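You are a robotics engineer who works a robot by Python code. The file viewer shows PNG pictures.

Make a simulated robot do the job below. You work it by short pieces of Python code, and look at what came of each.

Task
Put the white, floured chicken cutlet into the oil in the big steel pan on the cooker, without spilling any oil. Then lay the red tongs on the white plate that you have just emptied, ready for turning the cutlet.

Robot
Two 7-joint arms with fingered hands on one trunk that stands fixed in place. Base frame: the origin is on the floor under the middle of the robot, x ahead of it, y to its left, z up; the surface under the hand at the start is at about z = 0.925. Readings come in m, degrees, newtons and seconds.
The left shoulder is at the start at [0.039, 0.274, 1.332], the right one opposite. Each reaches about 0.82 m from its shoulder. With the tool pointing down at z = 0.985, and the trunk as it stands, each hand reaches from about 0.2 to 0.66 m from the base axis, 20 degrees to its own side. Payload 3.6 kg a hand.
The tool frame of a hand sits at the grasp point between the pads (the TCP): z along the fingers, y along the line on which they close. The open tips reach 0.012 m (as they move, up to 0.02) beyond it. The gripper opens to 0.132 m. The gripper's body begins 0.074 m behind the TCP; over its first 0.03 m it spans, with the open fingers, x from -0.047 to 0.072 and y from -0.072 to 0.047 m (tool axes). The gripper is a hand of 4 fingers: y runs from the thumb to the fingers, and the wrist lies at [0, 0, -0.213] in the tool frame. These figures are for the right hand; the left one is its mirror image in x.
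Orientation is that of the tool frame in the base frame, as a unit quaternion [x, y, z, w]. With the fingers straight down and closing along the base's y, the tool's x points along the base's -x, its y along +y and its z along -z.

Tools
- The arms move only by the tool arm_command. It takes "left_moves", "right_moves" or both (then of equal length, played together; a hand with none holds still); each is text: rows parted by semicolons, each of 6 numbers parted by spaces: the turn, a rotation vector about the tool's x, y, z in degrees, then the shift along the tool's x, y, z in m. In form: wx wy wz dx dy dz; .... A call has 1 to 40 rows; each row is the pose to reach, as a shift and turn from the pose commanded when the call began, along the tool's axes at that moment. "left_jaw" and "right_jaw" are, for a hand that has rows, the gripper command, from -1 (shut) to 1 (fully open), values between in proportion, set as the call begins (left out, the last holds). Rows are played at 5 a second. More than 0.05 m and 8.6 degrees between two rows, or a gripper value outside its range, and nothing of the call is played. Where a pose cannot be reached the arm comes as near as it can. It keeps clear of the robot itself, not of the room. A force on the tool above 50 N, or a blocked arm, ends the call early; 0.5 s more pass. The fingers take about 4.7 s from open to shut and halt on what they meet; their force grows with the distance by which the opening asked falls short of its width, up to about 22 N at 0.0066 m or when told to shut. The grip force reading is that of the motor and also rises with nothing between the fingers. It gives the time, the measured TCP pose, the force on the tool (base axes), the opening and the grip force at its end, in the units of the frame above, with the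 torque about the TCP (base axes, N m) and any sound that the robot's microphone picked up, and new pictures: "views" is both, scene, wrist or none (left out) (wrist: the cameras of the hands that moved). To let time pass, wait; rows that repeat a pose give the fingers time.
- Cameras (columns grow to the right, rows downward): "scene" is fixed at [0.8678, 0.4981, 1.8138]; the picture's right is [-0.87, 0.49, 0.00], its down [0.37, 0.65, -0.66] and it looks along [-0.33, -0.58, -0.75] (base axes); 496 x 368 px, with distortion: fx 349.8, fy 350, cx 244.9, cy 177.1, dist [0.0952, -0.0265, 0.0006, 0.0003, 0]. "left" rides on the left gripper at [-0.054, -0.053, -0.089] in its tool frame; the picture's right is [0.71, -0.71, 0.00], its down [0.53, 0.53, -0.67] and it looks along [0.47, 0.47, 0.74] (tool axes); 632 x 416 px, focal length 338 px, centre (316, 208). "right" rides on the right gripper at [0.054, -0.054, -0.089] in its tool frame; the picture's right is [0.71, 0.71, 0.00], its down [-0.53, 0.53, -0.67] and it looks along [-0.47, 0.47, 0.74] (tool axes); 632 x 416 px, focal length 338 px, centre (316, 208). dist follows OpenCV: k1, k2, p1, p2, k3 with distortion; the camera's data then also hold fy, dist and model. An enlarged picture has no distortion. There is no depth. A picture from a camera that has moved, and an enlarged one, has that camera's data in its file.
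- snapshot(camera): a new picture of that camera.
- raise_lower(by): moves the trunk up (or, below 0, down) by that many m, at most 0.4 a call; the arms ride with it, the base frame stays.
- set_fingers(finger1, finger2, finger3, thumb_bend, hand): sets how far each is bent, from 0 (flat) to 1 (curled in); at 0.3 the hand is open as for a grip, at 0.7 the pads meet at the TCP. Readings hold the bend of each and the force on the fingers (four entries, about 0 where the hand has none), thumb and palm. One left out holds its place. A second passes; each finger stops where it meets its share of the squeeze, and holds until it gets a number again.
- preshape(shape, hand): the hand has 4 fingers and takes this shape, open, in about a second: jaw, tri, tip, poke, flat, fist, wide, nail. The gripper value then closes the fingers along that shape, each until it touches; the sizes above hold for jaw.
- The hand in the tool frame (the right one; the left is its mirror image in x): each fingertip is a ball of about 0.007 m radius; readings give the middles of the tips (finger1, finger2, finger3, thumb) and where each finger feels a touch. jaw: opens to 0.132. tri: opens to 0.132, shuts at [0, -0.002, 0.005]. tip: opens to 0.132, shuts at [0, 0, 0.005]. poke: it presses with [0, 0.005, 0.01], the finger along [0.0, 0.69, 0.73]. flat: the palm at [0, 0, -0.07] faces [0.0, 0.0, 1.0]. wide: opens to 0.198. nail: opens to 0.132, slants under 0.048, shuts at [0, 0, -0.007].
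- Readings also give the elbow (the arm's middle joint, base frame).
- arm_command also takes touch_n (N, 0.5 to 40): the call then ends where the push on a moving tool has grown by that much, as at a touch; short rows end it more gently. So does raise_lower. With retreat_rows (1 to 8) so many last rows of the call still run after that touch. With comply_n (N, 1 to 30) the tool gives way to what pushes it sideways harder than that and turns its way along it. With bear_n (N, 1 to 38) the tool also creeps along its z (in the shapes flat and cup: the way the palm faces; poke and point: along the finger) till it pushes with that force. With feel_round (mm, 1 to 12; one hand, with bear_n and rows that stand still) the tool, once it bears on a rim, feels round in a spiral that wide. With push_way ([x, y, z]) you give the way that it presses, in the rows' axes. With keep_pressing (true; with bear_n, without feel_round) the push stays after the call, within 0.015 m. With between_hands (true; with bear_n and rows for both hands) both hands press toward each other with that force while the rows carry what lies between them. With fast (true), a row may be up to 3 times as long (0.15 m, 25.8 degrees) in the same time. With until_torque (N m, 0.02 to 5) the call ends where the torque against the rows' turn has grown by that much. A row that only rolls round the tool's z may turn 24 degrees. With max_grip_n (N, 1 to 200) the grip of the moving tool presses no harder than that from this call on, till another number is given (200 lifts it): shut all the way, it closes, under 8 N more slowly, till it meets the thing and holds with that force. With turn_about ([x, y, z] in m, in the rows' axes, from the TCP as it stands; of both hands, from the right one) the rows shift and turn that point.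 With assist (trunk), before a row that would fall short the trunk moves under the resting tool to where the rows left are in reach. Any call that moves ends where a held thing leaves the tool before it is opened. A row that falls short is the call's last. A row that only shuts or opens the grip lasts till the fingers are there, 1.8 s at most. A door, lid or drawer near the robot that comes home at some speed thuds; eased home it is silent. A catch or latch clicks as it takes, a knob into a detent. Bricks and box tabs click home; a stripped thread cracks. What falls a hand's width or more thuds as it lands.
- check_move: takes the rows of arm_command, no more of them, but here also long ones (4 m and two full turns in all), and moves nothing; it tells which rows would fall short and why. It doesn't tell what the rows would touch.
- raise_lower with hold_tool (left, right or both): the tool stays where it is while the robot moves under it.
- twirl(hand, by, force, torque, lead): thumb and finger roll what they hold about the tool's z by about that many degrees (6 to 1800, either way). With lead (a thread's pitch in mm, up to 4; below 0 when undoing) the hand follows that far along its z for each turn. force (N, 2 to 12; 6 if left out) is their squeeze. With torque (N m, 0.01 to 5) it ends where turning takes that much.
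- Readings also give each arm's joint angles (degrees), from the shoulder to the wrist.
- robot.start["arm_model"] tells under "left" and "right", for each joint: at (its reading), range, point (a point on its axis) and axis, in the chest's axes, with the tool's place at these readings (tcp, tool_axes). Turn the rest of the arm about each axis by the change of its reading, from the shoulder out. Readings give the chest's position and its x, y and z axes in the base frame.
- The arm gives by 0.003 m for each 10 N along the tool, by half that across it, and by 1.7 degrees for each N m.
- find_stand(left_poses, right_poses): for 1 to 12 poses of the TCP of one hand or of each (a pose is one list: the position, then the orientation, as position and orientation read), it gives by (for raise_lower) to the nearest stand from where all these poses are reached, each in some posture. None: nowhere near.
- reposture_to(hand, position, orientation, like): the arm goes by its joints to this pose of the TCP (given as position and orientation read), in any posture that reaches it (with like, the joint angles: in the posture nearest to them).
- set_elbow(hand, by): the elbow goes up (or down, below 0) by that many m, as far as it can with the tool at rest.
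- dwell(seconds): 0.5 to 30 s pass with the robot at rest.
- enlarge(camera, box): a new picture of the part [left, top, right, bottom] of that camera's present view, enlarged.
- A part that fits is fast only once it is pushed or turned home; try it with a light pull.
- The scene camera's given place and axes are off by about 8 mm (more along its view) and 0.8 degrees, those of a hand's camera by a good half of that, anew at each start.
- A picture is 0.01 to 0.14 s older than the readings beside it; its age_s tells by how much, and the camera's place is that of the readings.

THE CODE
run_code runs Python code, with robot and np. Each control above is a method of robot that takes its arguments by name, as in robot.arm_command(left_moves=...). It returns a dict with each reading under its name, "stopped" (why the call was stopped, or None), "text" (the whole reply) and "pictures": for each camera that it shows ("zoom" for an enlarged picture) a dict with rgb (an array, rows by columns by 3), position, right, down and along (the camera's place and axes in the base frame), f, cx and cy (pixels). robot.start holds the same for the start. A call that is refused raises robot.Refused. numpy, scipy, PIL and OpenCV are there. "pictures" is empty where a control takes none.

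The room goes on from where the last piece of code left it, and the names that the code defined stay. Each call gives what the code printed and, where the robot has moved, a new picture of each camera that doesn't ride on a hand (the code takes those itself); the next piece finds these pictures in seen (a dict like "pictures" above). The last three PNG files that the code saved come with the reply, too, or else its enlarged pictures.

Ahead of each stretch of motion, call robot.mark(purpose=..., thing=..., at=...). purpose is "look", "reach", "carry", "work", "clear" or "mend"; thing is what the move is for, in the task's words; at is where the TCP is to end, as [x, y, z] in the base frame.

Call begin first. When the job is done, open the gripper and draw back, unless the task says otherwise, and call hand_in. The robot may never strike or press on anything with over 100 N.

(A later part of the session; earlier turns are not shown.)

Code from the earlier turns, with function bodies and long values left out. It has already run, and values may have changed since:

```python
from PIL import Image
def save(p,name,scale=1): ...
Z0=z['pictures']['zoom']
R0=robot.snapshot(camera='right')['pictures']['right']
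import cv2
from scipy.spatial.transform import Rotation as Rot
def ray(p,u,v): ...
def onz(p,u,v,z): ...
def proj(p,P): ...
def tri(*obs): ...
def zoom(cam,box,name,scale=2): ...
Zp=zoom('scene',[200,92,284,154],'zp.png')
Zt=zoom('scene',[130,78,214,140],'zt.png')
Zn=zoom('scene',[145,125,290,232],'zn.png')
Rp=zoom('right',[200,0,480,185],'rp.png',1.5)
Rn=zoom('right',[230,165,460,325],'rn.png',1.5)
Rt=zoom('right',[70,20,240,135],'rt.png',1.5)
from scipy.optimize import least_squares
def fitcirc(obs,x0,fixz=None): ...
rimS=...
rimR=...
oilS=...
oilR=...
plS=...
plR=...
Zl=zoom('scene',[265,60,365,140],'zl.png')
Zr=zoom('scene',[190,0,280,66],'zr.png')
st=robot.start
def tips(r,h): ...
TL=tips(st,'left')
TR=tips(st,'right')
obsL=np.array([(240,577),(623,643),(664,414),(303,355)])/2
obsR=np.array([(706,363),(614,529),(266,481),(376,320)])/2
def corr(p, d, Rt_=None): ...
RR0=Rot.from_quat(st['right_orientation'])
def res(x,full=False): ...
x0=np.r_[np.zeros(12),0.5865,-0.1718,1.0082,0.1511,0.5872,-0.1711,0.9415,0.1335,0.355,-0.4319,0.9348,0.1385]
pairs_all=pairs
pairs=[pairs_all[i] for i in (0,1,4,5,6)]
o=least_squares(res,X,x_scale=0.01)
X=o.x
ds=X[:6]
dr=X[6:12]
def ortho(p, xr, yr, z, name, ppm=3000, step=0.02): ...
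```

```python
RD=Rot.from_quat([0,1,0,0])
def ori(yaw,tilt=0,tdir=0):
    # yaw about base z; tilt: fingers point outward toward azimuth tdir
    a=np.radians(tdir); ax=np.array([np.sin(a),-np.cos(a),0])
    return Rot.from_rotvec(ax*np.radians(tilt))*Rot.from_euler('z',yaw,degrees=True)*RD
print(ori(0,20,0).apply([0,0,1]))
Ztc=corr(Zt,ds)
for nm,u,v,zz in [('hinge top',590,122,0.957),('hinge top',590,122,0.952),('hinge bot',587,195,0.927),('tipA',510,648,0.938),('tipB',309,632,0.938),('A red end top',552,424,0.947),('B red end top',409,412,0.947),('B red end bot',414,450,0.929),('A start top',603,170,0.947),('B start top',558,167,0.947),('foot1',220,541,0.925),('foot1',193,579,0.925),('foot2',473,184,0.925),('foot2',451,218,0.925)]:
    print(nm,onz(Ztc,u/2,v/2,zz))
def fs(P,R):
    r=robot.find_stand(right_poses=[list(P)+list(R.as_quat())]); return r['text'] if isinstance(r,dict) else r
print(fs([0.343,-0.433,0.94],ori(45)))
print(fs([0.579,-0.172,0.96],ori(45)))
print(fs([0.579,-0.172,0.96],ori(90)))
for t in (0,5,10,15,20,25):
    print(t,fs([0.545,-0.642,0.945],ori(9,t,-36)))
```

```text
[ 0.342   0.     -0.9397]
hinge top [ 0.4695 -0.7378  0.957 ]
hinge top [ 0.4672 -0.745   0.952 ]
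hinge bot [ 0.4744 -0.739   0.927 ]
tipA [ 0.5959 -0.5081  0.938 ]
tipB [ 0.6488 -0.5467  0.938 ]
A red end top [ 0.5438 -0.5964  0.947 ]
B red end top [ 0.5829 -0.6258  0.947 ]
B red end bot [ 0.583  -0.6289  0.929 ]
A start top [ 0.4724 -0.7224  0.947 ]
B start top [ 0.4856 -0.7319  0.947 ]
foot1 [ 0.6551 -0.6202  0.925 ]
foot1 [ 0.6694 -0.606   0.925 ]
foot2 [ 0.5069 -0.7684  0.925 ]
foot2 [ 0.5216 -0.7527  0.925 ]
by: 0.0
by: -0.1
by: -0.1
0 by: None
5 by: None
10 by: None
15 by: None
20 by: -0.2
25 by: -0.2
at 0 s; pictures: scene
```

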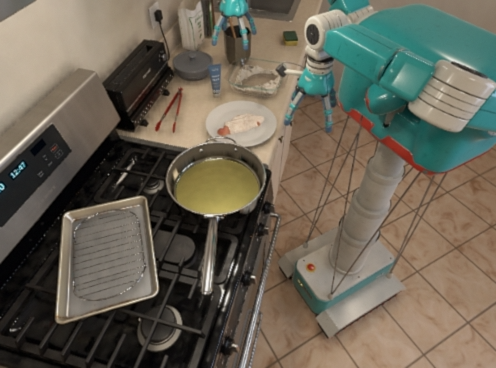

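```python
AM=st['arm_model']['right']
q0=np.array(AM['at']);PT=np.array(AM['point']);AX=np.array(AM['axis']);RG=np.array(AM['range'])
def fk(q):
    R=np.eye(3);t=np.zeros(3);pts=[]
    for i in range(7):
        pts.append(R@PT[i]+t)
        Ri=Rot.from_rotvec(AX[i]/np.linalg.norm(AX[i])*np.radians(q[i]-q0[i])).as_matrix()
        t=R@(PT[i]-Ri@PT[i])+t;R=R@Ri
    return R@np.array(AM['tcp'])+t, R@np.array(AM['tool_axes']).T, np.array(pts)
CH=np.array(st['chest position'])
def ik(P,R,qs,dz=0,w=0.00002):
    def f(q):
        p,M,_=fk(q)
        return np.r_[p+CH+[0,0,dz]-P,0.2*Rot.from_matrix(M@R.as_matrix().T).as_rotvec(),w*(q-qs)]
    o=least_squares(f,np.clip(qs,RG[:,0]+2.1,RG[:,1]-2.1),bounds=(RG[:,0]+2,RG[:,1]-2))
    return o.x,np.linalg.norm(o.fun[:6]),fk(o.x)[2][3]+CH+[0,0,dz]
np.set_printoptions(precision=3,suppress=True,linewidth=160)
for dz in (0,-0.1,-0.15,-0.2):
    print('dz',dz)
    for yaw in (45,-45):
        q,e,el=ik(np.array([0.343,-0.433,0.94]),ori(yaw),q0,dz);print(' cut',yaw,q.round(),round(e,4),el)
        q1,e,el=ik(np.array([0.46,-0.3,1.09]),ori(yaw),q,dz);print(' mid',q1.round(),round(e,4),el)
        q2,e,el=ik(np.array([0.579,-0.172,0.96]),ori(yaw),q1,dz);print(' pan',q2.round(),round(e,4),el)
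    for t in (0,5,10,15,20):
        q3,e,el=ik(np.array([0.54,-0.642,0.945]),ori(9,t,-36),q,dz);print(' tong',t,q3.round(),round(e,4),el)
```

```text
dz 0
 cut 45 [-64. 145.  17. 115. -76.  20.  82.] 0.0408 [ 0.193 -0.492  1.446]
 mid [-64. 145.  53. 106. -66.  50.  86.] 0.0462 [ 0.2   -0.479  1.457]
 pan [-64. 145.  46. 113. -78.  23.  98.] 0.2284 [ 0.199 -0.481  1.454]
 cut -45 [-64. 145.  16. 114. -74.  20. 170.] 0.0408 [ 0.193 -0.492  1.446]
 mid [-64. 145.  52. 104. -62.  50. 170.] 0.0474 [ 0.199 -0.48   1.456]
 pan [-64. 145.  45. 110. -63.  23. 170.] 0.2296 [ 0.199 -0.482  1.454]
 tong 0 [-64. 145.  10.  84. -31.  22.  65.] 0.1551 [ 0.192 -0.495  1.445]
 tong 5 [-64. 145.  10.  85. -34.  19.  68.] 0.1481 [ 0.191 -0.495  1.445]
 tong 10 [-64. 145.  10.  86. -40.  15.  73.] 0.1419 [ 0.191 -0.495  1.445]
 tong 15 [-64. 145.  10.  87. -48.  12.  81.] 0.1366 [ 0.191 -0.495  1.445]
 tong 20 [-64. 145.   9.  88. -61.  10.  93.] 0.1323 [ 0.191 -0.495  1.445]
dz -0.1
 cut 45 [-53. 140.  21. 114. -66.  39.  74.] 0.0 [ 0.163 -0.503  1.368]
 mid [-64. 145.  67.  97. -62.  71.  84.] 0.021 [ 0.199 -0.475  1.363]
 pan [-64. 145.  55. 109. -71.  33.  94.] 0.1802 [ 0.2   -0.478  1.358]
 cut -45 [-50. 145.  14. 114. -58.  34. 159.] 0.0 [ 0.175 -0.481  1.384]
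 mid [-64. 145.  67.  95. -60.  71. 170.] 0.0229 [ 0.199 -0.475  1.363]
 pan [-64. 145.  54. 106. -61.  32. 170.] 0.1815 [ 0.2   -0.479  1.357]
 tong 0 [-64. 145.  15.  72. -29.  36.  62.] 0.1016 [ 0.193 -0.493  1.346]
 tong 5 [-64. 145.  15.  74. -32.  33.  64.] 0.0921 [ 0.193 -0.493  1.346]
 tong 10 [-64. 145.  15.  75. -35.  29.  67.] 0.0831 [ 0.193 -0.493  1.346]
 tong 15 [-64. 145.  15.  76. -39.  25.  71.] 0.075 [ 0.193 -0.493  1.346]
 tong 20 [-64. 145.  15.  78. -45.  21.  76.] 0.0677 [ 0.193 -0.493  1.345]
dz -0.15
 cut 45 [-42. 135.  19. 116. -63.  49.  72.] 0.0 [ 0.13  -0.513  1.332]
 mid [-64. 145.  75.  92. -61.  81.  84.] 0.0167 [ 0.199 -0.473  1.316]
 pan [-64. 145.  60. 106. -69.  39.  92.] 0.1624 [ 0.2   -0.477  1.31 ]
 cut -45 [-37. 145.   7. 116. -51.  40. 153.] 0.0 [ 0.148 -0.474  1.363]
 mid [-64. 145.  74.  91. -59.  81. 170.] 0.0188 [ 0.199 -0.473  1.316]
 pan [-64. 145.  59. 103. -60.  38. 170.] 0.1638 [ 0.2   -0.477  1.309]
 tong 0 [-64. 145.  19.  66. -30.  46.  61.] 0.0828 [ 0.194 -0.491  1.296]
 tong 5 [-64. 145.  19.  67. -32.  42.  63.] 0.0722 [ 0.194 -0.491  1.296]
 tong 10 [-64. 145.  19.  68. -34.  38.  65.] 0.062 [ 0.194 -0.491  1.296]
 tong 15 [-64. 145.  19.  69. -38.  35.  68.] 0.0523 [ 0.194 -0.491  1.296]
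 tong 20 [-64. 145.  19.  71. -42.  31.  72.] 0.0434 [ 0.194 -0.491  1.296]
dz -0.2
 cut 45 [-30. 131.  17. 116. -61.  59.  71.] 0.0 [ 0.103 -0.521  1.288]
 mid [-64. 145.  83.  87. -61.  90.  83.] 0.0178 [ 0.197 -0.472  1.27 ]
 pan [-64. 145.  66. 103. -66.  45.  91.] 0.1492 [ 0.199 -0.475  1.262]
 cut -45 [-25. 144.   3. 117. -46.  48. 150.] 0.0 [ 0.119 -0.473  1.332]
 mid [-63. 145.  81.  86. -59.  89. 170.] 0.0195 [ 0.197 -0.471  1.271]
 pan [-64. 145.  64. 100. -59.  45. 170.] 0.1508 [ 0.199 -0.476  1.262]
 tong 0 [-64. 145.  23.  58. -32.  55.  61.] 0.0697 [ 0.195 -0.49   1.247]
 tong 5 [-64. 145.  23.  59. -33.  52.  62.] 0.0583 [ 0.195 -0.49   1.247]
 tong 10 [-64. 145.  23.  60. -35.  49.  64.] 0.0471 [ 0.195 -0.49   1.247]
 tong 15 [-64. 145.  23.  62. -38.  45.  66.] 0.0363 [ 0.195 -0.49   1.247]
 tong 20 [-64. 145.  23.  63. -41.  41.  68.] 0.026 [ 0.195 -0.49   1.247]
at 0 s; pictures: none, as the robot has not moved
```

```python
qs=np.array([50,60,60,110,40,70,10.])
rng=np.random.default_rng(0)
sols=[]
for k in range(25):
    s=rng.uniform(RG[:,0],RG[:,1])
    q,e,el=ik(np.array([0.343,-0.433,1.08]),ori(45),s,-0.15)
    if e<1e-3: print(q.round(),el)
def rows_from(P0,R0,poses):
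    out=[]
    for P,R in poses:
        w=np.degrees((R0.inv()*R).as_rotvec()); d=R0.inv().apply(np.array(P)-P0)
        out.append(' '.join('%.3f'%a for a in w)+' '+' '.join('%.5f'%a for a in d))
    return '; '.join(out)
P0=np.array(st['right_position'])
r=robot.check_move(right_moves=rows_from(P0,RR0,[([0.343,-0.433,1.05],ori(45)),([0.343,-0.433,0.94],ori(45)),([0.343,-0.433,1.08],ori(45)),([0.579,-0.172,1.08],ori(45)),([0.579,-0.172,0.96],ori(45))]))
print(r['text'])
```

```text
[ 122.  103. -112.  118.  -69.   88.   78.] [ 0.085 -0.565  1.291]
[-41. 119.  51. 110. -64.  86.  75.] [ 0.08  -0.553  1.299]
[ 39.  90. -13. 116. -76. 109.  84.] [ 0.117 -0.582  1.191]
[150.  21. 145. 117.  36.  53. -15.] [ 0.206 -0.23   1.447]
[  68.  102.  -52.  117.  110.  -95. -100.] [ 0.094 -0.575  1.256]
[106.  -8.  95. 118.  75. 102. -47.] [ 0.325 -0.152  1.224]
[ -9. 145.  -1. 112. -39.  63.  56.] [ 0.077 -0.464  1.404]
[ 114.   -6.  104.  118. -108.  -94.  135.] [ 0.314 -0.147  1.263]
[ 37.  87.  -9. 116. -78. 113.  85.] [ 0.124 -0.581  1.175]
[ 95.  -7.  83. 118.  80. 113. -50.] [ 0.336 -0.168  1.176]
[119.  -5. 109. 118.  70.  90. -43.] [ 0.306 -0.146  1.285]
[ -28.  122.   35.  111.  119.  -83. -107.] [ 0.077 -0.545  1.314]
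[ 150.  100. -145.  117.  -67.   83.   75.] [ 0.081 -0.554  1.318]
[ 95.  -7.  83. 118.  80. 113. -50.] [ 0.336 -0.168  1.176]
[105.  -8.  93. 118.  76. 103. -47.] [ 0.327 -0.154  1.219]
[ 102.   -8.   90.  118. -103. -106.  132.] [ 0.33  -0.157  1.206]
[  37.   87.   -9.  116.  102. -113.  -95.] [ 0.125 -0.581  1.174]
[ 112.   -7.  101.  118. -107.  -96.  135.] [ 0.317 -0.148  1.253]
right hand would fall short: row 2, 4, 5 (row 2: joint 1, 2 at its end (1 is at the shoulder); short by 0.039 m and 0.0 degrees; another posture of the arm reaches the last pose; with assist the robot looks for a place from which the rows are in reach)
right fingertips at the last pose, as now bent (base frame): [[0.527, -0.222, 0.956], [0.528, -0.121, 0.956], [0.629, -0.121, 0.956], [0.63, -0.223, 0.956]]
at 0 s; pictures: scene
```

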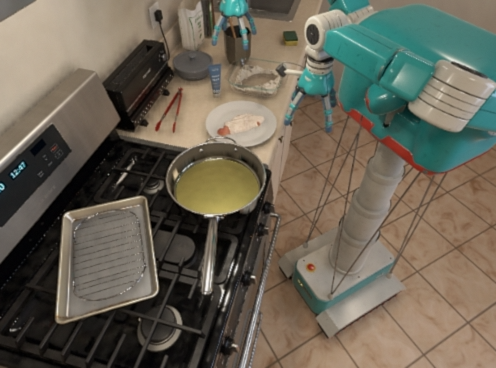

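```python
qs=np.array([100,90,-80,110,-68,80,78.])
for dz in (-0.12,-0.17,-0.22):
    print('dz',dz)
    for yaw in (45,):
        q,e,el=ik(np.array([0.343,-0.433,0.94]),ori(yaw),qs,dz);print(' cut',yaw,q.round(),round(e,4),el)
        q1,e,el=ik(np.array([0.46,-0.3,1.09]),ori(yaw),q,dz);print(' mid',q1.round(),round(e,4),el)
        q2,e,el=ik(np.array([0.579,-0.172,1.1]),ori(yaw),q1,dz);print(' pan',q2.round(),round(e,4),el)
        q2,e,el=ik(np.array([0.579,-0.172,0.96]),ori(yaw),q2,dz);print(' pan',q2.round(),round(e,4),el)
    for t in (0,5,10,15,20):
        q3,e,el=ik(np.array([0.54,-0.642,0.945]),ori(9,t,-36),q,dz);print(' tong',t,q3.round(),round(e,4),el)
for g in ([100,90,-80,110,-68,80,78.],[85,90,-65,110,-68,80,78.],[115,90,-100,110,-68,80,78.]):
  qh,e,el=ik(np.array([0.343,-0.433,1.21]),ori(45),np.array(g),0);print(qh.round(),e,el)
  for s in np.linspace(0,1,7):
    p,M,pts=fk(q0+(qh-q0)*s);print('  ',p+CH,M[:,2],pts[3]+CH)
```

```text
dz -0.12
 cut 45 [ 79.  98. -96. 122. -87.  65.  83.] 0.0 [ 0.12  -0.573  1.272]
 mid [100.  72. -88. 100. -71.  86.  92.] 0.0 [ 0.243 -0.492  1.311]
 pan [103.  37. -88.  56. -70.  92.  84.] 0.0 [ 0.337 -0.33   1.295]
 pan [ 91.  34. -91.  60. -76.  78.  86.] 0.0 [ 0.348 -0.338  1.227]
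 tong 0 [ 73.  55. -87.  11. -70.  82.  51.] 0.0109 [ 0.293 -0.463  1.178]
 tong 5 [ 73.  61. -86.  22. -72.  77.  56.] 0.0002 [ 0.277 -0.484  1.187]
 tong 10 [ 73.  70. -89.  41. -74.  68.  66.] 0.0 [ 0.245 -0.517  1.206]
 tong 15 [ 73.  75. -91.  52. -77.  61.  73.] 0.0 [ 0.225 -0.532  1.217]
 tong 20 [ 73.  78. -93.  61. -82.  55.  80.] 0.0 [ 0.209 -0.542  1.226]
dz -0.17
 cut 45 [ 84. 101. -93. 123. -81.  72.  81.] 0.0 [ 0.104 -0.573  1.235]
 mid [104.  72. -86.  96. -67.  92.  90.] 0.0 [ 0.239 -0.486  1.279]
 pan [107.  36. -87.  50. -68.  97.  81.] 0.0 [ 0.332 -0.316  1.267]
 pan [ 95.  36. -90.  60. -73.  82.  86.] 0.0 [ 0.345 -0.339  1.204]
 tong 0 [ 78.  57. -88.  11. -71.  87.  50.] 0.01 [ 0.294 -0.463  1.154]
 tong 5 [ 78.  63. -88.  25. -73.  82.  57.] 0.0001 [ 0.273 -0.489  1.165]
 tong 10 [ 78.  72. -90.  43. -74.  73.  66.] 0.0 [ 0.24  -0.518  1.181]
 tong 15 [ 79.  77. -91.  53. -78.  67.  73.] 0.0 [ 0.219 -0.533  1.191]
 tong 20 [ 79.  81. -93.  62. -82.  61.  79.] 0.0 [ 0.202 -0.543  1.197]
dz -0.22
 cut 45 [ 90. 103. -89. 122. -76.  80.  80.] 0.0 [ 0.093 -0.573  1.195]
 mid [109.  70. -84.  91. -65.  99.  89.] 0.0 [ 0.238 -0.477  1.246]
 pan [111.  32. -86.  39. -68. 103.  76.] 0.0 [ 0.327 -0.292  1.236]
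 pan [ 99.  37. -89.  59. -71.  87.  85.] 0.0 [ 0.341 -0.336  1.178]
 tong 0 [ 84.  59. -90.  11. -73.  91.  50.] 0.0118 [ 0.293 -0.462  1.131]
 tong 5 [ 84.  63. -89.  20. -74.  87.  55.] 0.0002 [ 0.279 -0.479  1.137]
 tong 10 [ 84.  73. -90.  41. -75.  79.  65.] 0.0 [ 0.241 -0.514  1.152]
 tong 15 [ 84.  78. -91.  52. -78.  73.  72.] 0.0 [ 0.217 -0.531  1.16 ]
 tong 20 [ 84.  82. -91.  61. -82.  67.  78.] 0.0 [ 0.198 -0.542  1.165]
[ 95. 104. -86. 119. -71.  88.  79.] 2.1208921289840843e-06 [ 0.088 -0.571  1.423]
   [ 0.349 -0.468  1.27 ] [ 0.005  0.    -1.   ] [ 0.064 -0.517  1.509]
   [ 0.331 -0.495  1.267] [ 0.036  0.015 -0.999] [ 0.036 -0.535  1.491]
   [ 0.321 -0.505  1.253] [ 0.049  0.049 -0.998] [ 0.023 -0.552  1.467]
   [ 0.32  -0.498  1.234] [ 0.045  0.082 -0.996] [ 0.026 -0.565  1.443]
   [ 0.327 -0.479  1.219] [ 0.028  0.094 -0.995] [ 0.041 -0.573  1.425]
   [ 0.335 -0.456  1.21 ] [ 0.009  0.069 -0.998] [ 0.064 -0.575  1.417]
   [ 0.343 -0.433  1.21 ] [-0.  0. -1.] [ 0.088 -0.571  1.423]
[ 80. 103. -70. 119. -71.  90.  79.] 1.910258600186931e-06 [ 0.09  -0.573  1.414]
   [ 0.349 -0.468  1.27 ] [ 0.005  0.    -1.   ] [ 0.064 -0.517  1.509]
   [ 0.332 -0.491  1.266] [ 0.029  0.013 -1.   ] [ 0.04  -0.534  1.491]
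   [ 0.323 -0.499  1.253] [ 0.038  0.04  -0.999] [ 0.028 -0.551  1.468]
   [ 0.321 -0.494  1.237] [ 0.034  0.065 -0.997] [ 0.03  -0.564  1.445]
   [ 0.326 -0.478  1.222] [ 0.021  0.075 -0.997] [ 0.043 -0.573  1.426]
   [ 0.334 -0.456  1.213] [ 0.006  0.056 -0.998] [ 0.064 -0.576  1.415]
   [ 0.343 -0.433  1.21 ] [-0.  0. -1.] [ 0.09  -0.573  1.414]
[ 112.  104. -104.  119.  -71.   86.   78.] 2.3738164485389632e-06 [ 0.087 -0.568  1.433]
   [ 0.349 -0.468  1.27 ] [ 0.005  0.    -1.   ] [ 0.064 -0.517  1.509]
   [ 0.33  -0.5    1.267] [ 0.045  0.02  -0.999] [ 0.032 -0.536  1.49 ]
   [ 0.32  -0.51   1.251] [ 0.062  0.064 -0.996] [ 0.019 -0.553  1.464]
   [ 0.321 -0.501  1.23 ] [ 0.057  0.108 -0.993] [ 0.023 -0.567  1.439]
   [ 0.329 -0.479  1.214] [ 0.035  0.122 -0.992] [ 0.041 -0.575  1.422]
   [ 0.338 -0.453  1.207] [ 0.01   0.088 -0.996] [ 0.065 -0.575  1.42 ]
   [ 0.343 -0.433  1.21 ] [-0.  0. -1.] [ 0.087 -0.568  1.433]
at 0 s; pictures: none, as the robot has not moved
```

```python
o_,d_=ray(corr(Zl,ds),135/2,85/2); n=np.array([1,1,0])/2**.5; c=np.array(st['left_position'])
Pc=o_+d_*((c-o_)@n)/(d_@n); print('camera body outer corner rel. TCP',Pc-c)
robot.mark(purpose='reach',thing='white, floured chicken cutlet',at=[0.343,-0.435,1.02])
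qh,e,el=ik(np.array([0.343,-0.436,1.19]),ori(45),np.array([90,95,-78,110,-68,80,78.]),0);print(qh.round(),e,el)
r=robot.reposture_to(hand='right',position=[0.343,-0.436,1.19],orientation=list(ori(45).as_quat()),like=[float(a) for a in qh])
def show(r):
    print('t',r['t'],'stop',r['stopped'])
    for k in ('right_position','right_orientation','right_ft_force','right_torque','right_grip_width','right_grip_force','right_bend','right_finger forces','right_fingertips','right_joint angles','right_elbow','chest position'):
        if k in r: print('  ',k,np.array(r[k]).tolist())
    for k in r:
        if 'sound' in k or 'touch' in k: print('  ',k,r[k])
show(r)
if r['stopped'] is None and abs(r['right_position'][2]-1.19)<0.01:
    r=robot.raise_lower(by=-0.17); print(r['text'])
    R1=robot.snapshot(camera='right')['pictures']['right']; save(R1,'r1.png',1.5); r1=r
```

```text
camera body outer corner rel. TCP [ 0.071 -0.071  0.108]
[ 87. 104. -81. 120. -73.  86.  79.] 2.069251296587236e-06 [ 0.088 -0.573  1.416]
t 4.1 stop None
   right_position [0.3436, -0.4362, 1.1914]
   right_orientation [-0.383, 0.924, -0.002, -0.002]
   right_ft_force [-0.2, -1.0, -0.4]
   right_torque [0.01, 0.02, 0.02]
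   right_grip_width 0.1318
   right_grip_force 0.2
   right_bend [0.3, 0.3, 0.3, 0.3]
   right_finger forces [0.0, 0.0, 0.1, 0.0, 0.0, 0.0]
   right_fingertips [[0.0722, 0.0004, 0.0054], [0.0012, 0.0716, 0.0047], [-0.0726, 0.0002, 0.0038], [-0.0003, -0.0727, 0.0053]]
   right_joint angles [80.0, 103.8, -73.1, 120.2, -73.0, 86.7, 79.1]
   right_elbow [0.0881, -0.5745, 1.4145]
   chest position [0.0019, 0.0009, 1.3053]
t: 6.7
left_position: [0.3522, -0.0509, 1.0802]
left_orientation: [0.0, 1.0, -0.001, 0.001]
left_ft_force: [0.5, 1.0, -0.7]
left_torque: [-0.05, -0.01, 0.01]
left_grip_width: 0.1321
left_grip_force: 0.0
left_shape: jaw
left_bend: [0.3, 0.3, 0.3, 0.3]
left_finger forces: [0.0, 0.1, 0.0, 0.0, 0.1, 0.0]
left_fingertips: [[-0.073, -0.0001, 0.0046], [0.0001, 0.0731, 0.0047], [0.0734, 0.0002, 0.0054], [-0.0001, -0.0735, 0.0049]]
left_joint angles: [111.0, 22.3, -69.7, 90.7, -70.3, 93.3, 3.3]
left_elbow: [0.3386, 0.2388, 1.2677]
right_position: [0.3415, -0.4366, 1.0219]
right_orientation: [-0.383, 0.924, -0.003, 0.0]
right_ft_force: [0.4, 0.7, -0.4]
right_torque: [-0.02, 0.0, 0.0]
right_grip_width: 0.1318
right_grip_force: 0.1
right_shape: jaw
right_bend: [0.3, 0.3, 0.3, 0.3]
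right_finger forces: [0.0, 0.0, 0.0, 0.1, 0.0, 0.0]
right_fingertips: [[0.0722, 0.0004, 0.0054], [0.0012, 0.0716, 0.0047], [-0.0726, 0.0002, 0.0038], [-0.0003, -0.0727, 0.0053]]
right_joint angles: [53.6, 103.8, -42.0, 120.6, -72.8, 89.8, 80.1]
right_elbow: [0.0917, -0.5787, 1.2279]
trunk travel left (down, up): [-0.411, 0.265]
chest position: [0.0067, 0.0007, 1.134]
chest axes: [[0.9994, 0.0, -0.0339], [0.0, 1.0, 0.0001], [0.0339, -0.0001, 0.9994]]
at 7 s; pictures: scene, r1.png
```

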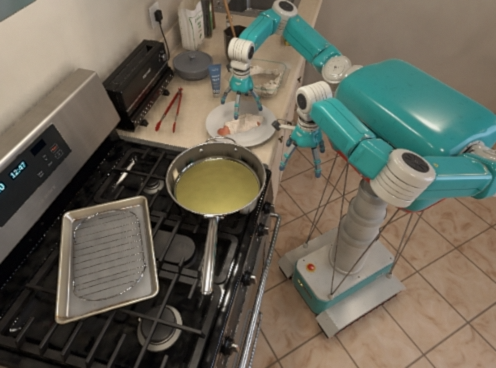

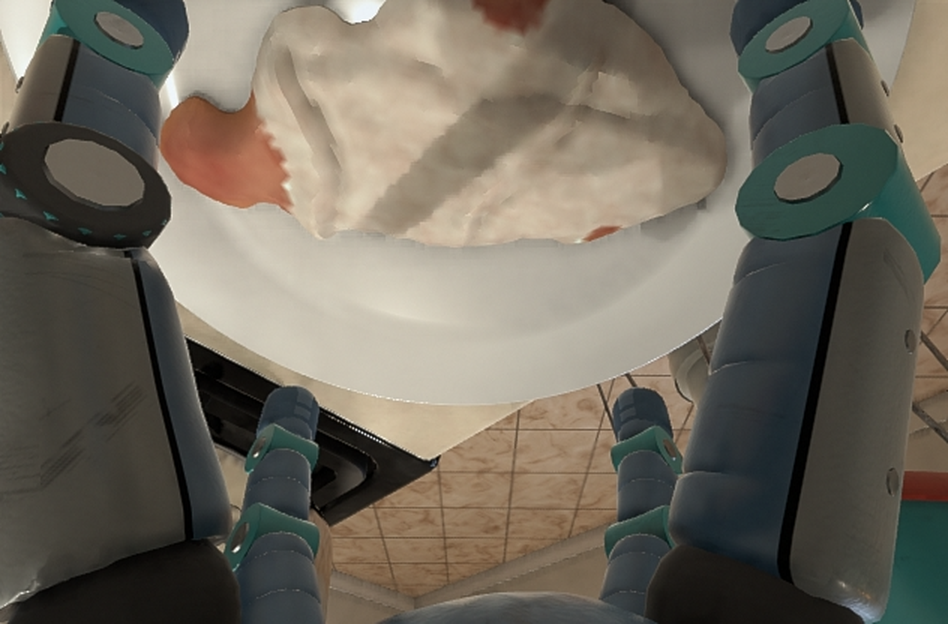

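```python
RR1=Rot.from_quat(r1['right_orientation'])
Ra=zoom('right',[90,0,350,171],'ra.png',1.5)
Rb=zoom('right',[260,0,520,171],'rb.png',1.5)
Zp1=zoom('scene',[200,85,290,152],'zp1.png')
```

```text
at 7 s; pictures: ra.png, rb.png, zp1.png
```

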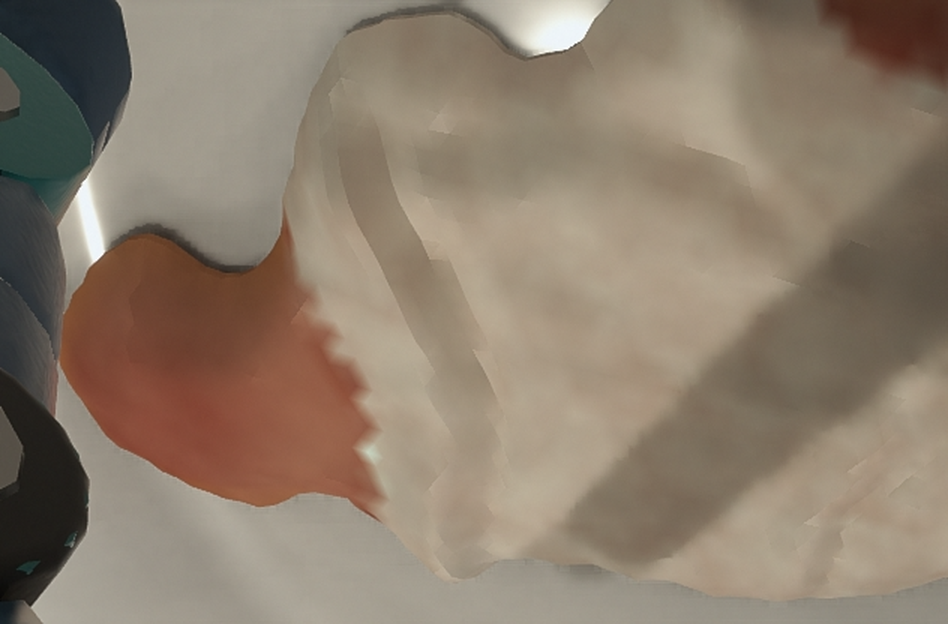

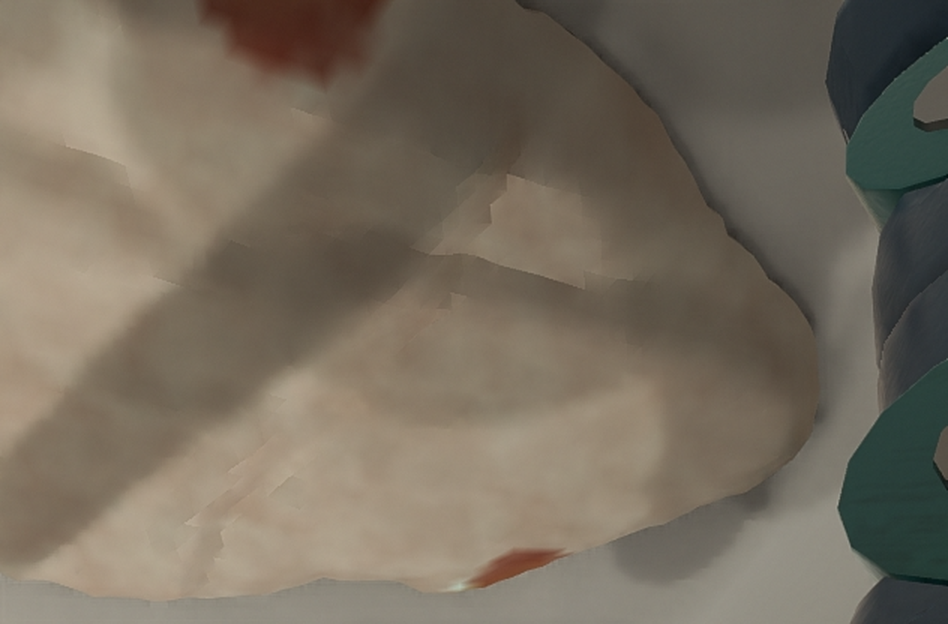

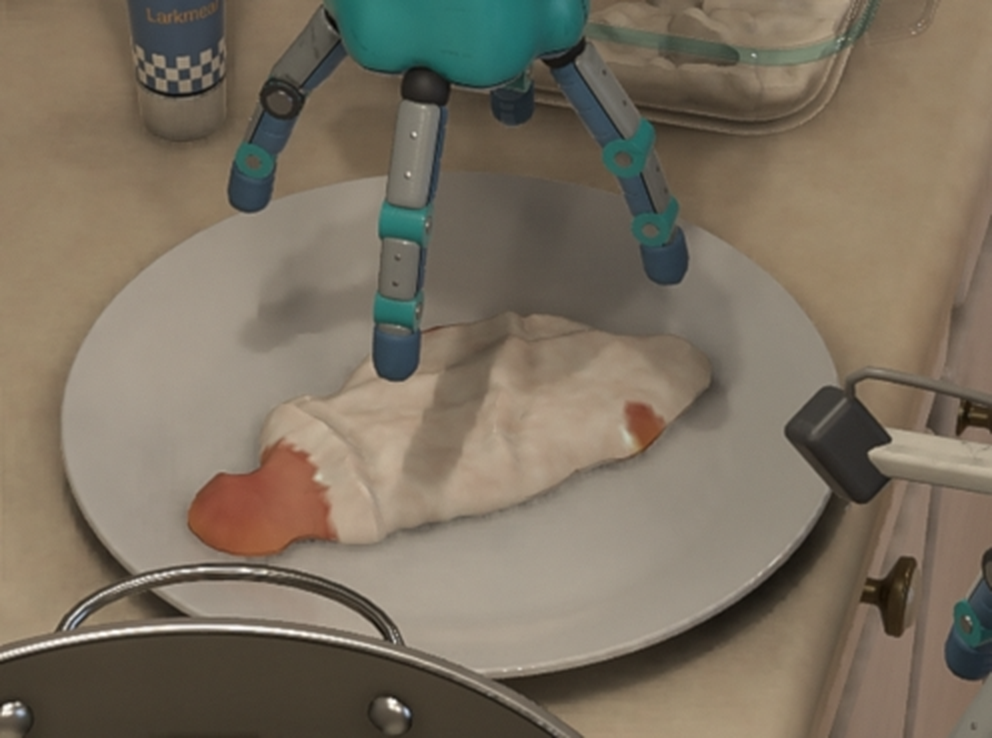

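```python
np.set_printoptions(precision=4,suppress=True,linewidth=160)
for p in (R0,Rp,Rn,Rt): p['Rt']=RR0
for p in (R1,Ra,Rb): p['Rt']=RR1
def C(p,x=None):
    x=X if x is None else x
    return corr(p,x[6:12],p['Rt']) if 'Rt' in p else corr(p,x[:6])
plR1=(R1,1.5,[(180,305),(240,350),(300,378),(380,398),(460,405),(540,398),(620,376),(680,348),(718,322)])
circs=[[rimS,rimR],[oilS,oilR],[plS,plR,plR1]]
known=[(Zl,TL,obsL),(Zr,TR,obsR),(Zp1,tips(r1,'right'),np.array([(512,106),(665,264),(396,359),(249,192)])/2)]
feats=[pairs_all[0],pairs_all[1],pairs_all[4],
 ((Zp,343/2,433/2),(Ra,370/1.5,453/1.5),(Rp,371/1.5,228/1.5)),
 ((Zp,672/2,392/2),(Rb,457/1.5,587/1.5),(Rp,668/1.5,35/1.5))]
def res(x):
    r=list(x[:3]/np.radians(0.6))+list(x[3:6]/0.007)+list(x[6:9]/np.radians(0.35))+list(x[9:12]/0.003)
    for p,T,ob in known: r+=list(((proj(C(p,x),T)-ob)/2.5).ravel())
    for i,cs in enumerate(circs):
        q=x[12+4*i:16+4*i]
        for p,s,pts in cs:
            pc=C(p,x)
            for u,v in pts:
                P=onz(pc,u/s,v/s,q[2]); r.append((np.hypot(P[0]-q[0],P[1]-q[1])-q[3])/0.002)
    for f in feats:
        ob=[(C(p,x),u,v) for p,u,v in f];P,_=tri(*ob)
        for p,u,v in ob:
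            o_,d_=ray(p,u,v); r+=list(np.cross(P-o_,d_)/0.0012)
    return np.array(r)
o=least_squares(res,X,x_scale=0.01);X=o.x
print(np.degrees(X[:3]),X[3:6],np.degrees(X[6:9]),X[9:12]);print(X[12:].reshape(3,4),np.sqrt(np.mean(o.fun**2)));print(o.fun[:36])
for f in feats+[((Zp,548/2,281/2),(Rb,450/1.5,255/1.5)),((Zp,547/2,256/2),(Rb,508/1.5,175/1.5)),((Zp,535/2,385/2),(Rb,205/1.5,545/1.5)),((Zp,322/2,349/2),(Ra,345/1.5,140/1.5)),((Zp,690/2,355/2),(Rb,545/1.5,550/1.5))]:
    print(tri(*[(C(p),u,v) for p,u,v in f]))
print(proj(C(R1),tips(r1,'right'))*1.5)
ortho(C(Zp),(0.22,0.48),(-0.56,-0.30),0.935,'o1.png')
ortho(C(R1),(0.22,0.48),(-0.56,-0.30),0.935,'o2.png')
ortho(C(Rp),(0.22,0.48),(-0.56,-0.30),0.935,'o3.png');
```

```text
[-0.3492  0.3084 -0.3119] [-0.0024  0.0048  0.0012] [ 0.0963 -0.3348  0.0099] [ 0.001   0.0037 -0.0003]
[[ 0.5796 -0.172   1.0154  0.1502]
 [ 0.5797 -0.1734  0.9511  0.1312]
 [ 0.347  -0.432   0.9443  0.1391]] 0.5148419867929593
[-0.582   0.5139 -0.5199 -0.3456  0.6818  0.1774  0.2752 -0.9565  0.0282  0.3233  1.2176 -0.1024  0.4795 -0.1935 -0.2004 -0.1347 -0.4227  1.0647  0.6441
  1.0475 -0.8586  0.4466  0.1273 -1.0234  0.5252 -1.0347 -0.209   0.265   0.3382  0.4958 -0.3582 -0.7089  0.4797 -0.6782  0.7989  0.4396]
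(array([ 0.6737, -0.0572,  0.9965]), [0.000416172306476013, 0.00041617230647605913])
(array([ 0.6338, -0.0348,  0.995 ]), [0.0009639038256954083, 0.0009639038256952592])
(array([ 0.5677, -0.5597,  0.9461]), [0.0008673456178775536, 0.0008673456178774579])
(array([ 0.4064, -0.4205,  0.9461]), [0.0006833801479681138, 0.0007372545649849936, 0.0008899382608371692])
(array([ 0.2975, -0.3932,  0.9383]), [0.00031769702118041813, 0.00035877488463482716, 0.0006269271358086598])
(array([ 0.3098, -0.4518,  0.9495]), [0.001382416635222241, 0.0013824166352220215])
(array([ 0.3044, -0.4619,  0.9511]), [0.001395739945584684, 0.0013957399455847052])
(array([ 0.3404, -0.4079,  0.9486]), [0.0008721100279679668, 0.0008721100279680365])
(array([ 0.3952, -0.4623,  0.9475]), [0.003574819574981794, 0.0035748195749816638])
(array([ 0.2856, -0.4027,  0.9422]), [0.000261385137158688, 0.00026138513715864235])
[[775.0763  30.3012]
 [641.0661 408.833 ]
 [295.082  414.2342]
 [146.816   26.7357]]
at 7 s; pictures: o1.png, o2.png, o3.png
```

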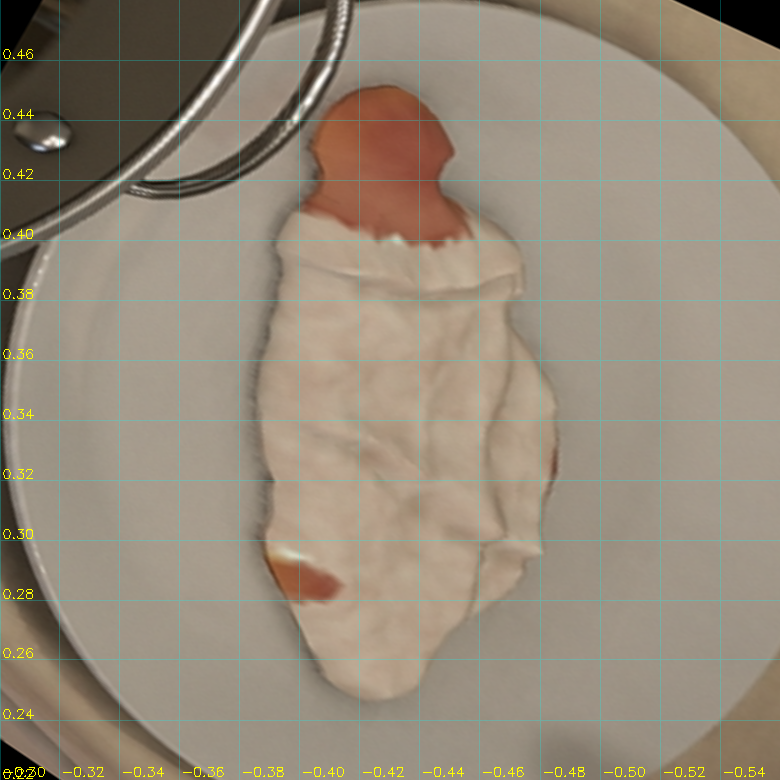

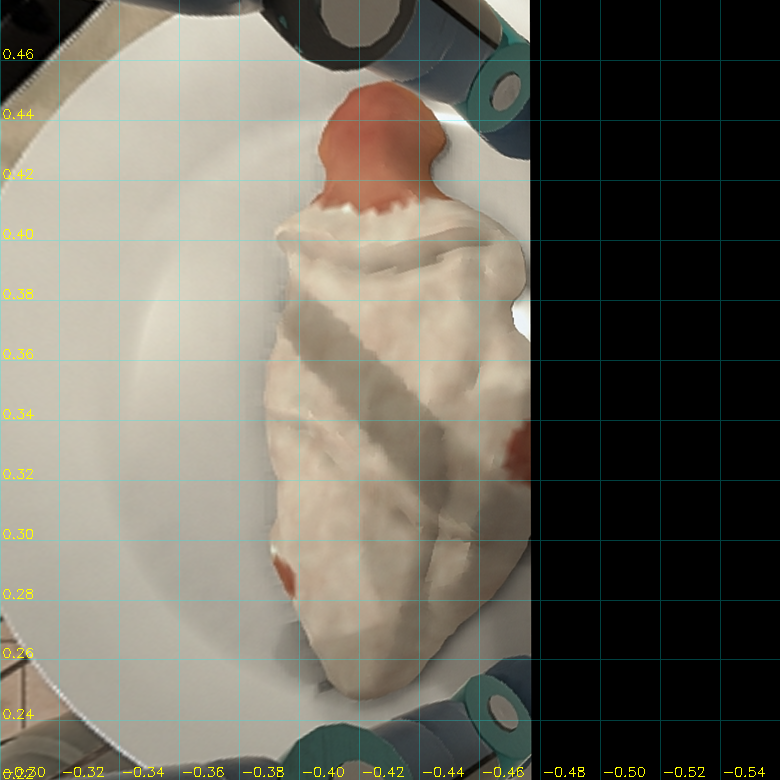

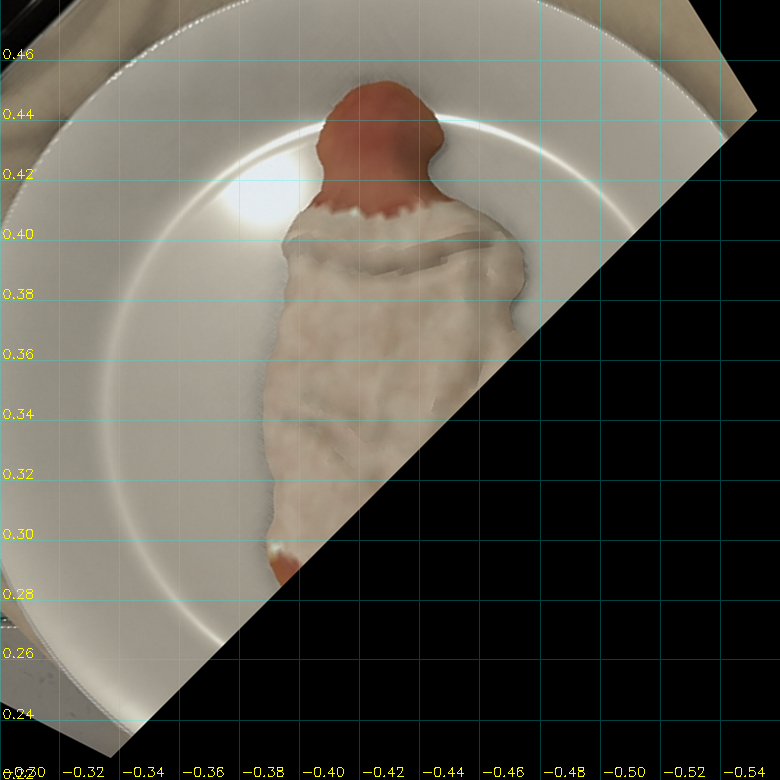

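```python
from scipy.spatial.transform import Slerp
from scipy.interpolate import CubicSpline, PchipInterpolator
cur=r1
def pose(r): return np.array(r['right_position']),Rot.from_quat(r['right_orientation'])
def line(P0,R0,P1,R1,n,ease=True):
    s=np.arange(1,n+1)/n
    if ease: s=s*s*(3-2*s)
    sl=Slerp([0,1],Rot.concatenate([R0,R1]))
    return [(P0+(np.array(P1)-P0)*a,sl(min(a,1))) for a in s]
def go(poses,**kw):
    global cur
    P0,R0=pose(cur)
    cur=robot.arm_command(right_moves=rows_from(P0,R0,poses),**kw)
    for k,p in cur.get('pictures',{}).items():
        if k=='right': p['Rt']=pose(cur)[1]
    show(cur); return cur
def goto(P,R,n,ease=True,**kw):
    return go(line(*pose(cur),P,R,n,ease),**kw)
robot.mark(purpose='reach',thing='white, floured chicken cutlet',at=[0.342,-0.434,0.94])
cur=robot.preshape(shape='wide',hand='right');show(cur)
r2=goto([0.342,-0.434,0.955],ori(45),7,right_jaw=0.5,views='wrist')
R2=r2['pictures']['right'];save(R2,'r2.png',1.5)
Zp2=zoom('scene',[200,85,290,152],'zp2.png')
print(tips(r2,'right'))
```

```text
t 7.6 stop None
   right_position [0.3417, -0.4366, 1.0214]
   right_orientation [-0.383, 0.924, -0.002, -0.002]
   right_ft_force [0.1, 1.2, -0.4]
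   right_torque [0.02, 0.02, 0.0]
   right_grip_width 0.1921
   right_grip_force 0.2
   right_bend [0.0, 0.0, 0.0, 0.02]
   right_finger forces [0.1, 0.0, 0.0, 0.0, 0.0, 0.0]
   right_fingertips [[0.104, -0.0004, -0.0173], [-0.0004, 0.1037, -0.0169], [-0.1041, 0.0, -0.0165], [0.0002, -0.1023, -0.0171]]
   right_joint angles [53.7, 103.7, -42.1, 120.6, -72.9, 89.8, 80.1]
   right_elbow [0.0917, -0.5787, 1.2279]
   chest position [0.0069, 0.0007, 1.1339]
t 9.5 stop None
   right_position [0.3442, -0.4322, 0.9527]
   right_orientation [-0.383, 0.924, 0.0, 0.002]
   right_ft_force [-0.1, -0.5, -1.0]
   right_torque [0.02, -0.02, 0.01]
   right_grip_width 0.1549
   right_grip_force 14.1
   right_bend [0.18, 0.18, 0.18, 0.11]
   right_finger forces [0.0, 0.0, 0.1, 0.1, 0.1, 0.1]
   right_fingertips [[0.0846, -0.0004, -0.0027], [0.0001, 0.0849, -0.0021], [-0.0851, -0.0004, -0.0032], [0.0003, -0.0814, -0.0002]]
   right_joint angles [46.8, 101.1, -46.2, 123.1, -80.5, 80.7, 82.0]
   right_elbow [0.096, -0.5819, 1.2099]
   chest position [0.0069, 0.0007, 1.1339]
[[ 0.2847 -0.4923  0.9551]
 [ 0.2841 -0.3723  0.9547]
 [ 0.4046 -0.3723  0.9562]
 [ 0.4016 -0.4899  0.953 ]]
at 10 s; pictures: scene, r2.png, zp2.png
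```

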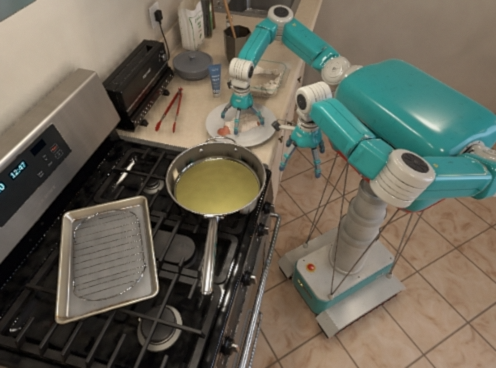

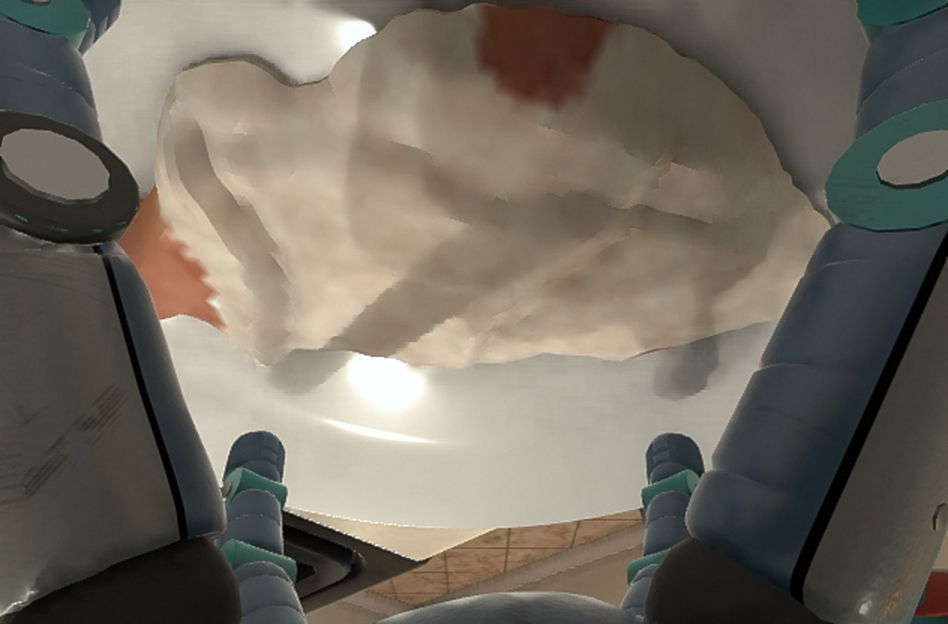

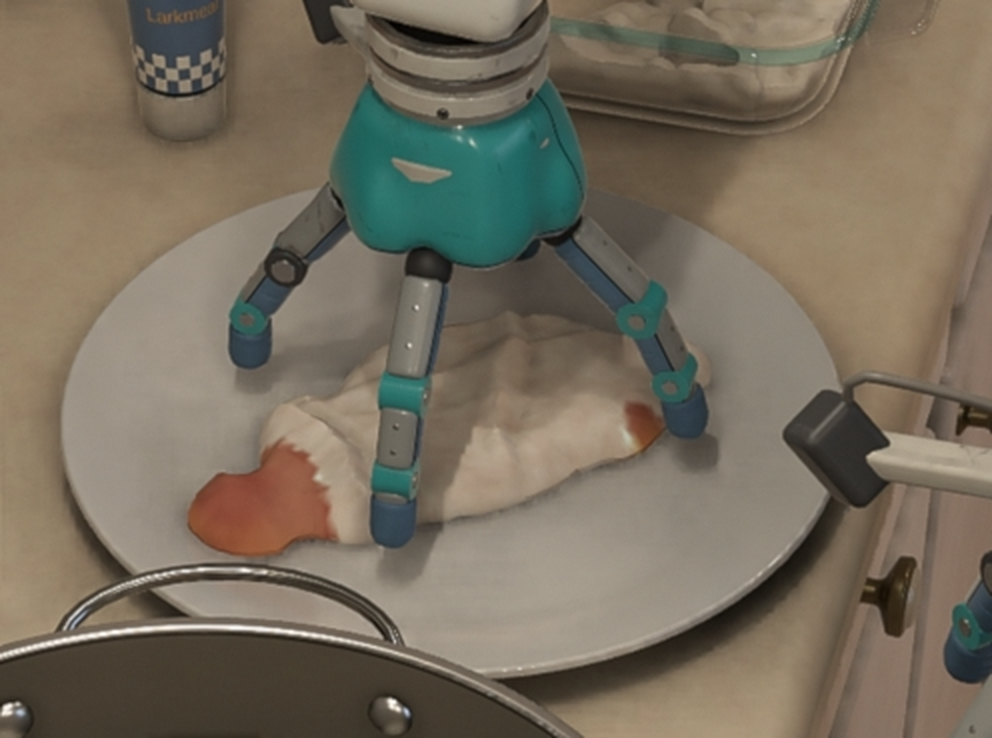

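```python
im=ortho(C(R2),(0.22,0.48),(-0.56,-0.30),0.935,'o2.png')
for rad,col in((0.078,(255,0,0)),(0.067,(0,255,0))):
  for a in (45,135,225,315):
    x=0.342+rad*np.cos(np.radians(a));y=-0.434+rad*np.sin(np.radians(a))
    cv2.circle(im,(int((-0.30-y)*3000),int((0.48-x)*3000)),21,col,1)
Image.fromarray(im).save('o2.png')
print(tri((C(R2),297/1.5,85/1.5),(C(Ra),528/1.5,58/1.5),(C(Rp),335/1.5,33/1.5)))
print(tri((C(R2),243/1.5,129/1.5),(C(Ra),442/1.5,128/1.5)))
print(tri((C(R2),672/1.5,163/1.5),(C(Rb),508/1.5,175/1.5)))
print(tri((C(R2),560/1.5,106/1.5),(C(Rb),324/1.5,84/1.5)))
```

```text
(array([ 0.3753, -0.4707,  0.9377]), [0.0009960189162710527, 0.0013751452846619435, 0.002311674012510757])
(array([ 0.388 , -0.4638,  0.9412]), [3.1290994655389906e-05, 3.129099465544195e-05])
(array([ 0.3029, -0.4614,  0.9511]), [9.781211568431943e-05, 9.781211568430761e-05])
(array([ 0.3253, -0.4705,  0.9471]), [0.0004200056423713676, 0.0004200056423712763])
at 10 s; pictures: o2.png
```

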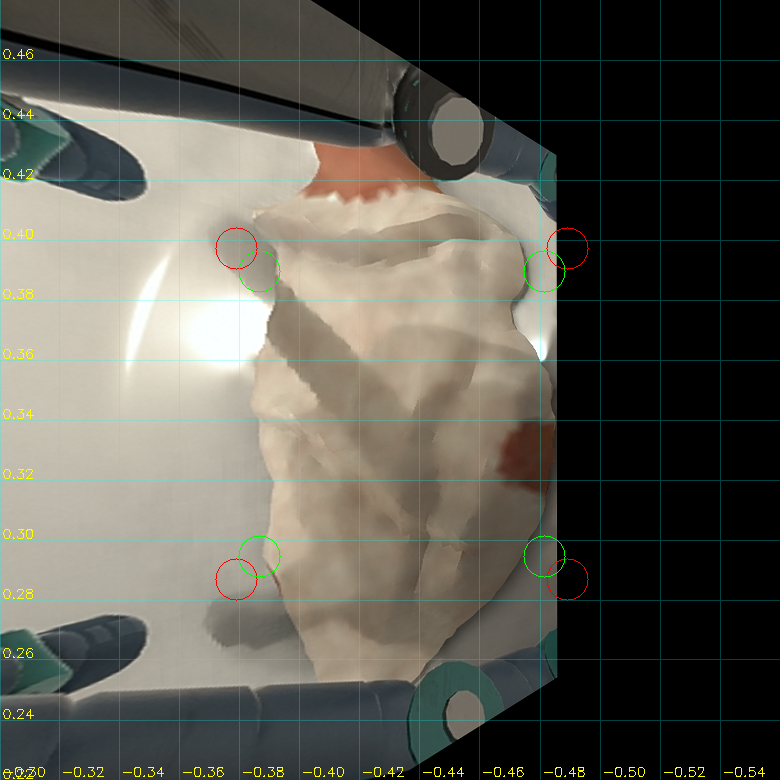

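```python
ps=[([0.3425,-0.434,0.948],ori(45))]+[([0.342,-0.4345,z],ori(45)) for z in (0.944,0.942,0.940,0.938,0.936,0.934,0.932)]
r3=go(ps,right_jaw=0.40,touch_n=2.5,views='wrist')
print(tips(r3,'right')); print(r3['text'][-600:])
save(r3['pictures']['right'],'r3.png',1.5)
Zp3=zoom('scene',[200,85,290,152],'zp3.png')
```

```text
t 11.7 stop stopped in row 7 (right hand): the force on the tool changed by as much as was asked; the commanded pose now lies on the row's line, as far along as the tool got
   right_position [0.3402, -0.4355, 0.9445]
   right_orientation [-0.383, 0.924, 0.001, 0.001]
   right_ft_force [-0.9, 0.7, 10.1]
   right_torque [0.04, 0.14, 0.02]
   right_grip_width 0.1269
   right_grip_force 9.3
   right_bend [0.35, 0.35, 0.35, 0.32]
   right_finger forces [3.9, 3.1, 2.8, 0.0, 1.0, 0.1]
   right_fingertips [[0.0647, 0.0, 0.0074], [0.0001, 0.0639, 0.0069], [-0.0638, -0.0003, 0.0081], [-0.0006, -0.0653, 0.0064]]
   right_joint angles [45.3, 101.4, -46.8, 123.2, -81.4, 79.0, 81.5]
   right_elbow [0.0944, -0.5783, 1.2081]
   chest position [0.0068, 0.0011, 1.1346]
   right_touch [[0.0688, 0.0003, 0.0133], [0.0005, 0.0683, 0.0123], [-0.0681, -0.0006, 0.0125], [0.0008, -0.0674, 0.0133]]
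[[ 0.2945 -0.4813  0.9369]
 [ 0.2949 -0.3904  0.9377]
 [ 0.3855 -0.3906  0.9366]
 [ 0.3868 -0.4812  0.938 ]]
0.0003, 0.0133], [0.0005, 0.0683, 0.0123], [-0.0681, -0.0006, 0.0125], [0.0008, -0.0674, 0.0133]]
right_joint angles: [45.3, 101.4, -46.8, 123.2, -81.4, 79.0, 81.5]
right_elbow: [0.0944, -0.5783, 1.2081]
right joints allow a turn about the tool's z of: [90.0, -250.0]
trunk travel left (down, up): [-0.412, 0.264]
chest position: [0.0068, 0.0011, 1.1346]
chest axes: [[0.9994, 0.0, -0.0334], [0.0, 1.0, -0.0006], [0.0334, 0.0006, 0.9994]]
stopped in row 7 (right hand): the force on the tool changed by as much as was asked; the commanded pose now lies on the row's line, as far along as the tool got
at 12 s; pictures: scene, r3.png, zp3.png
```

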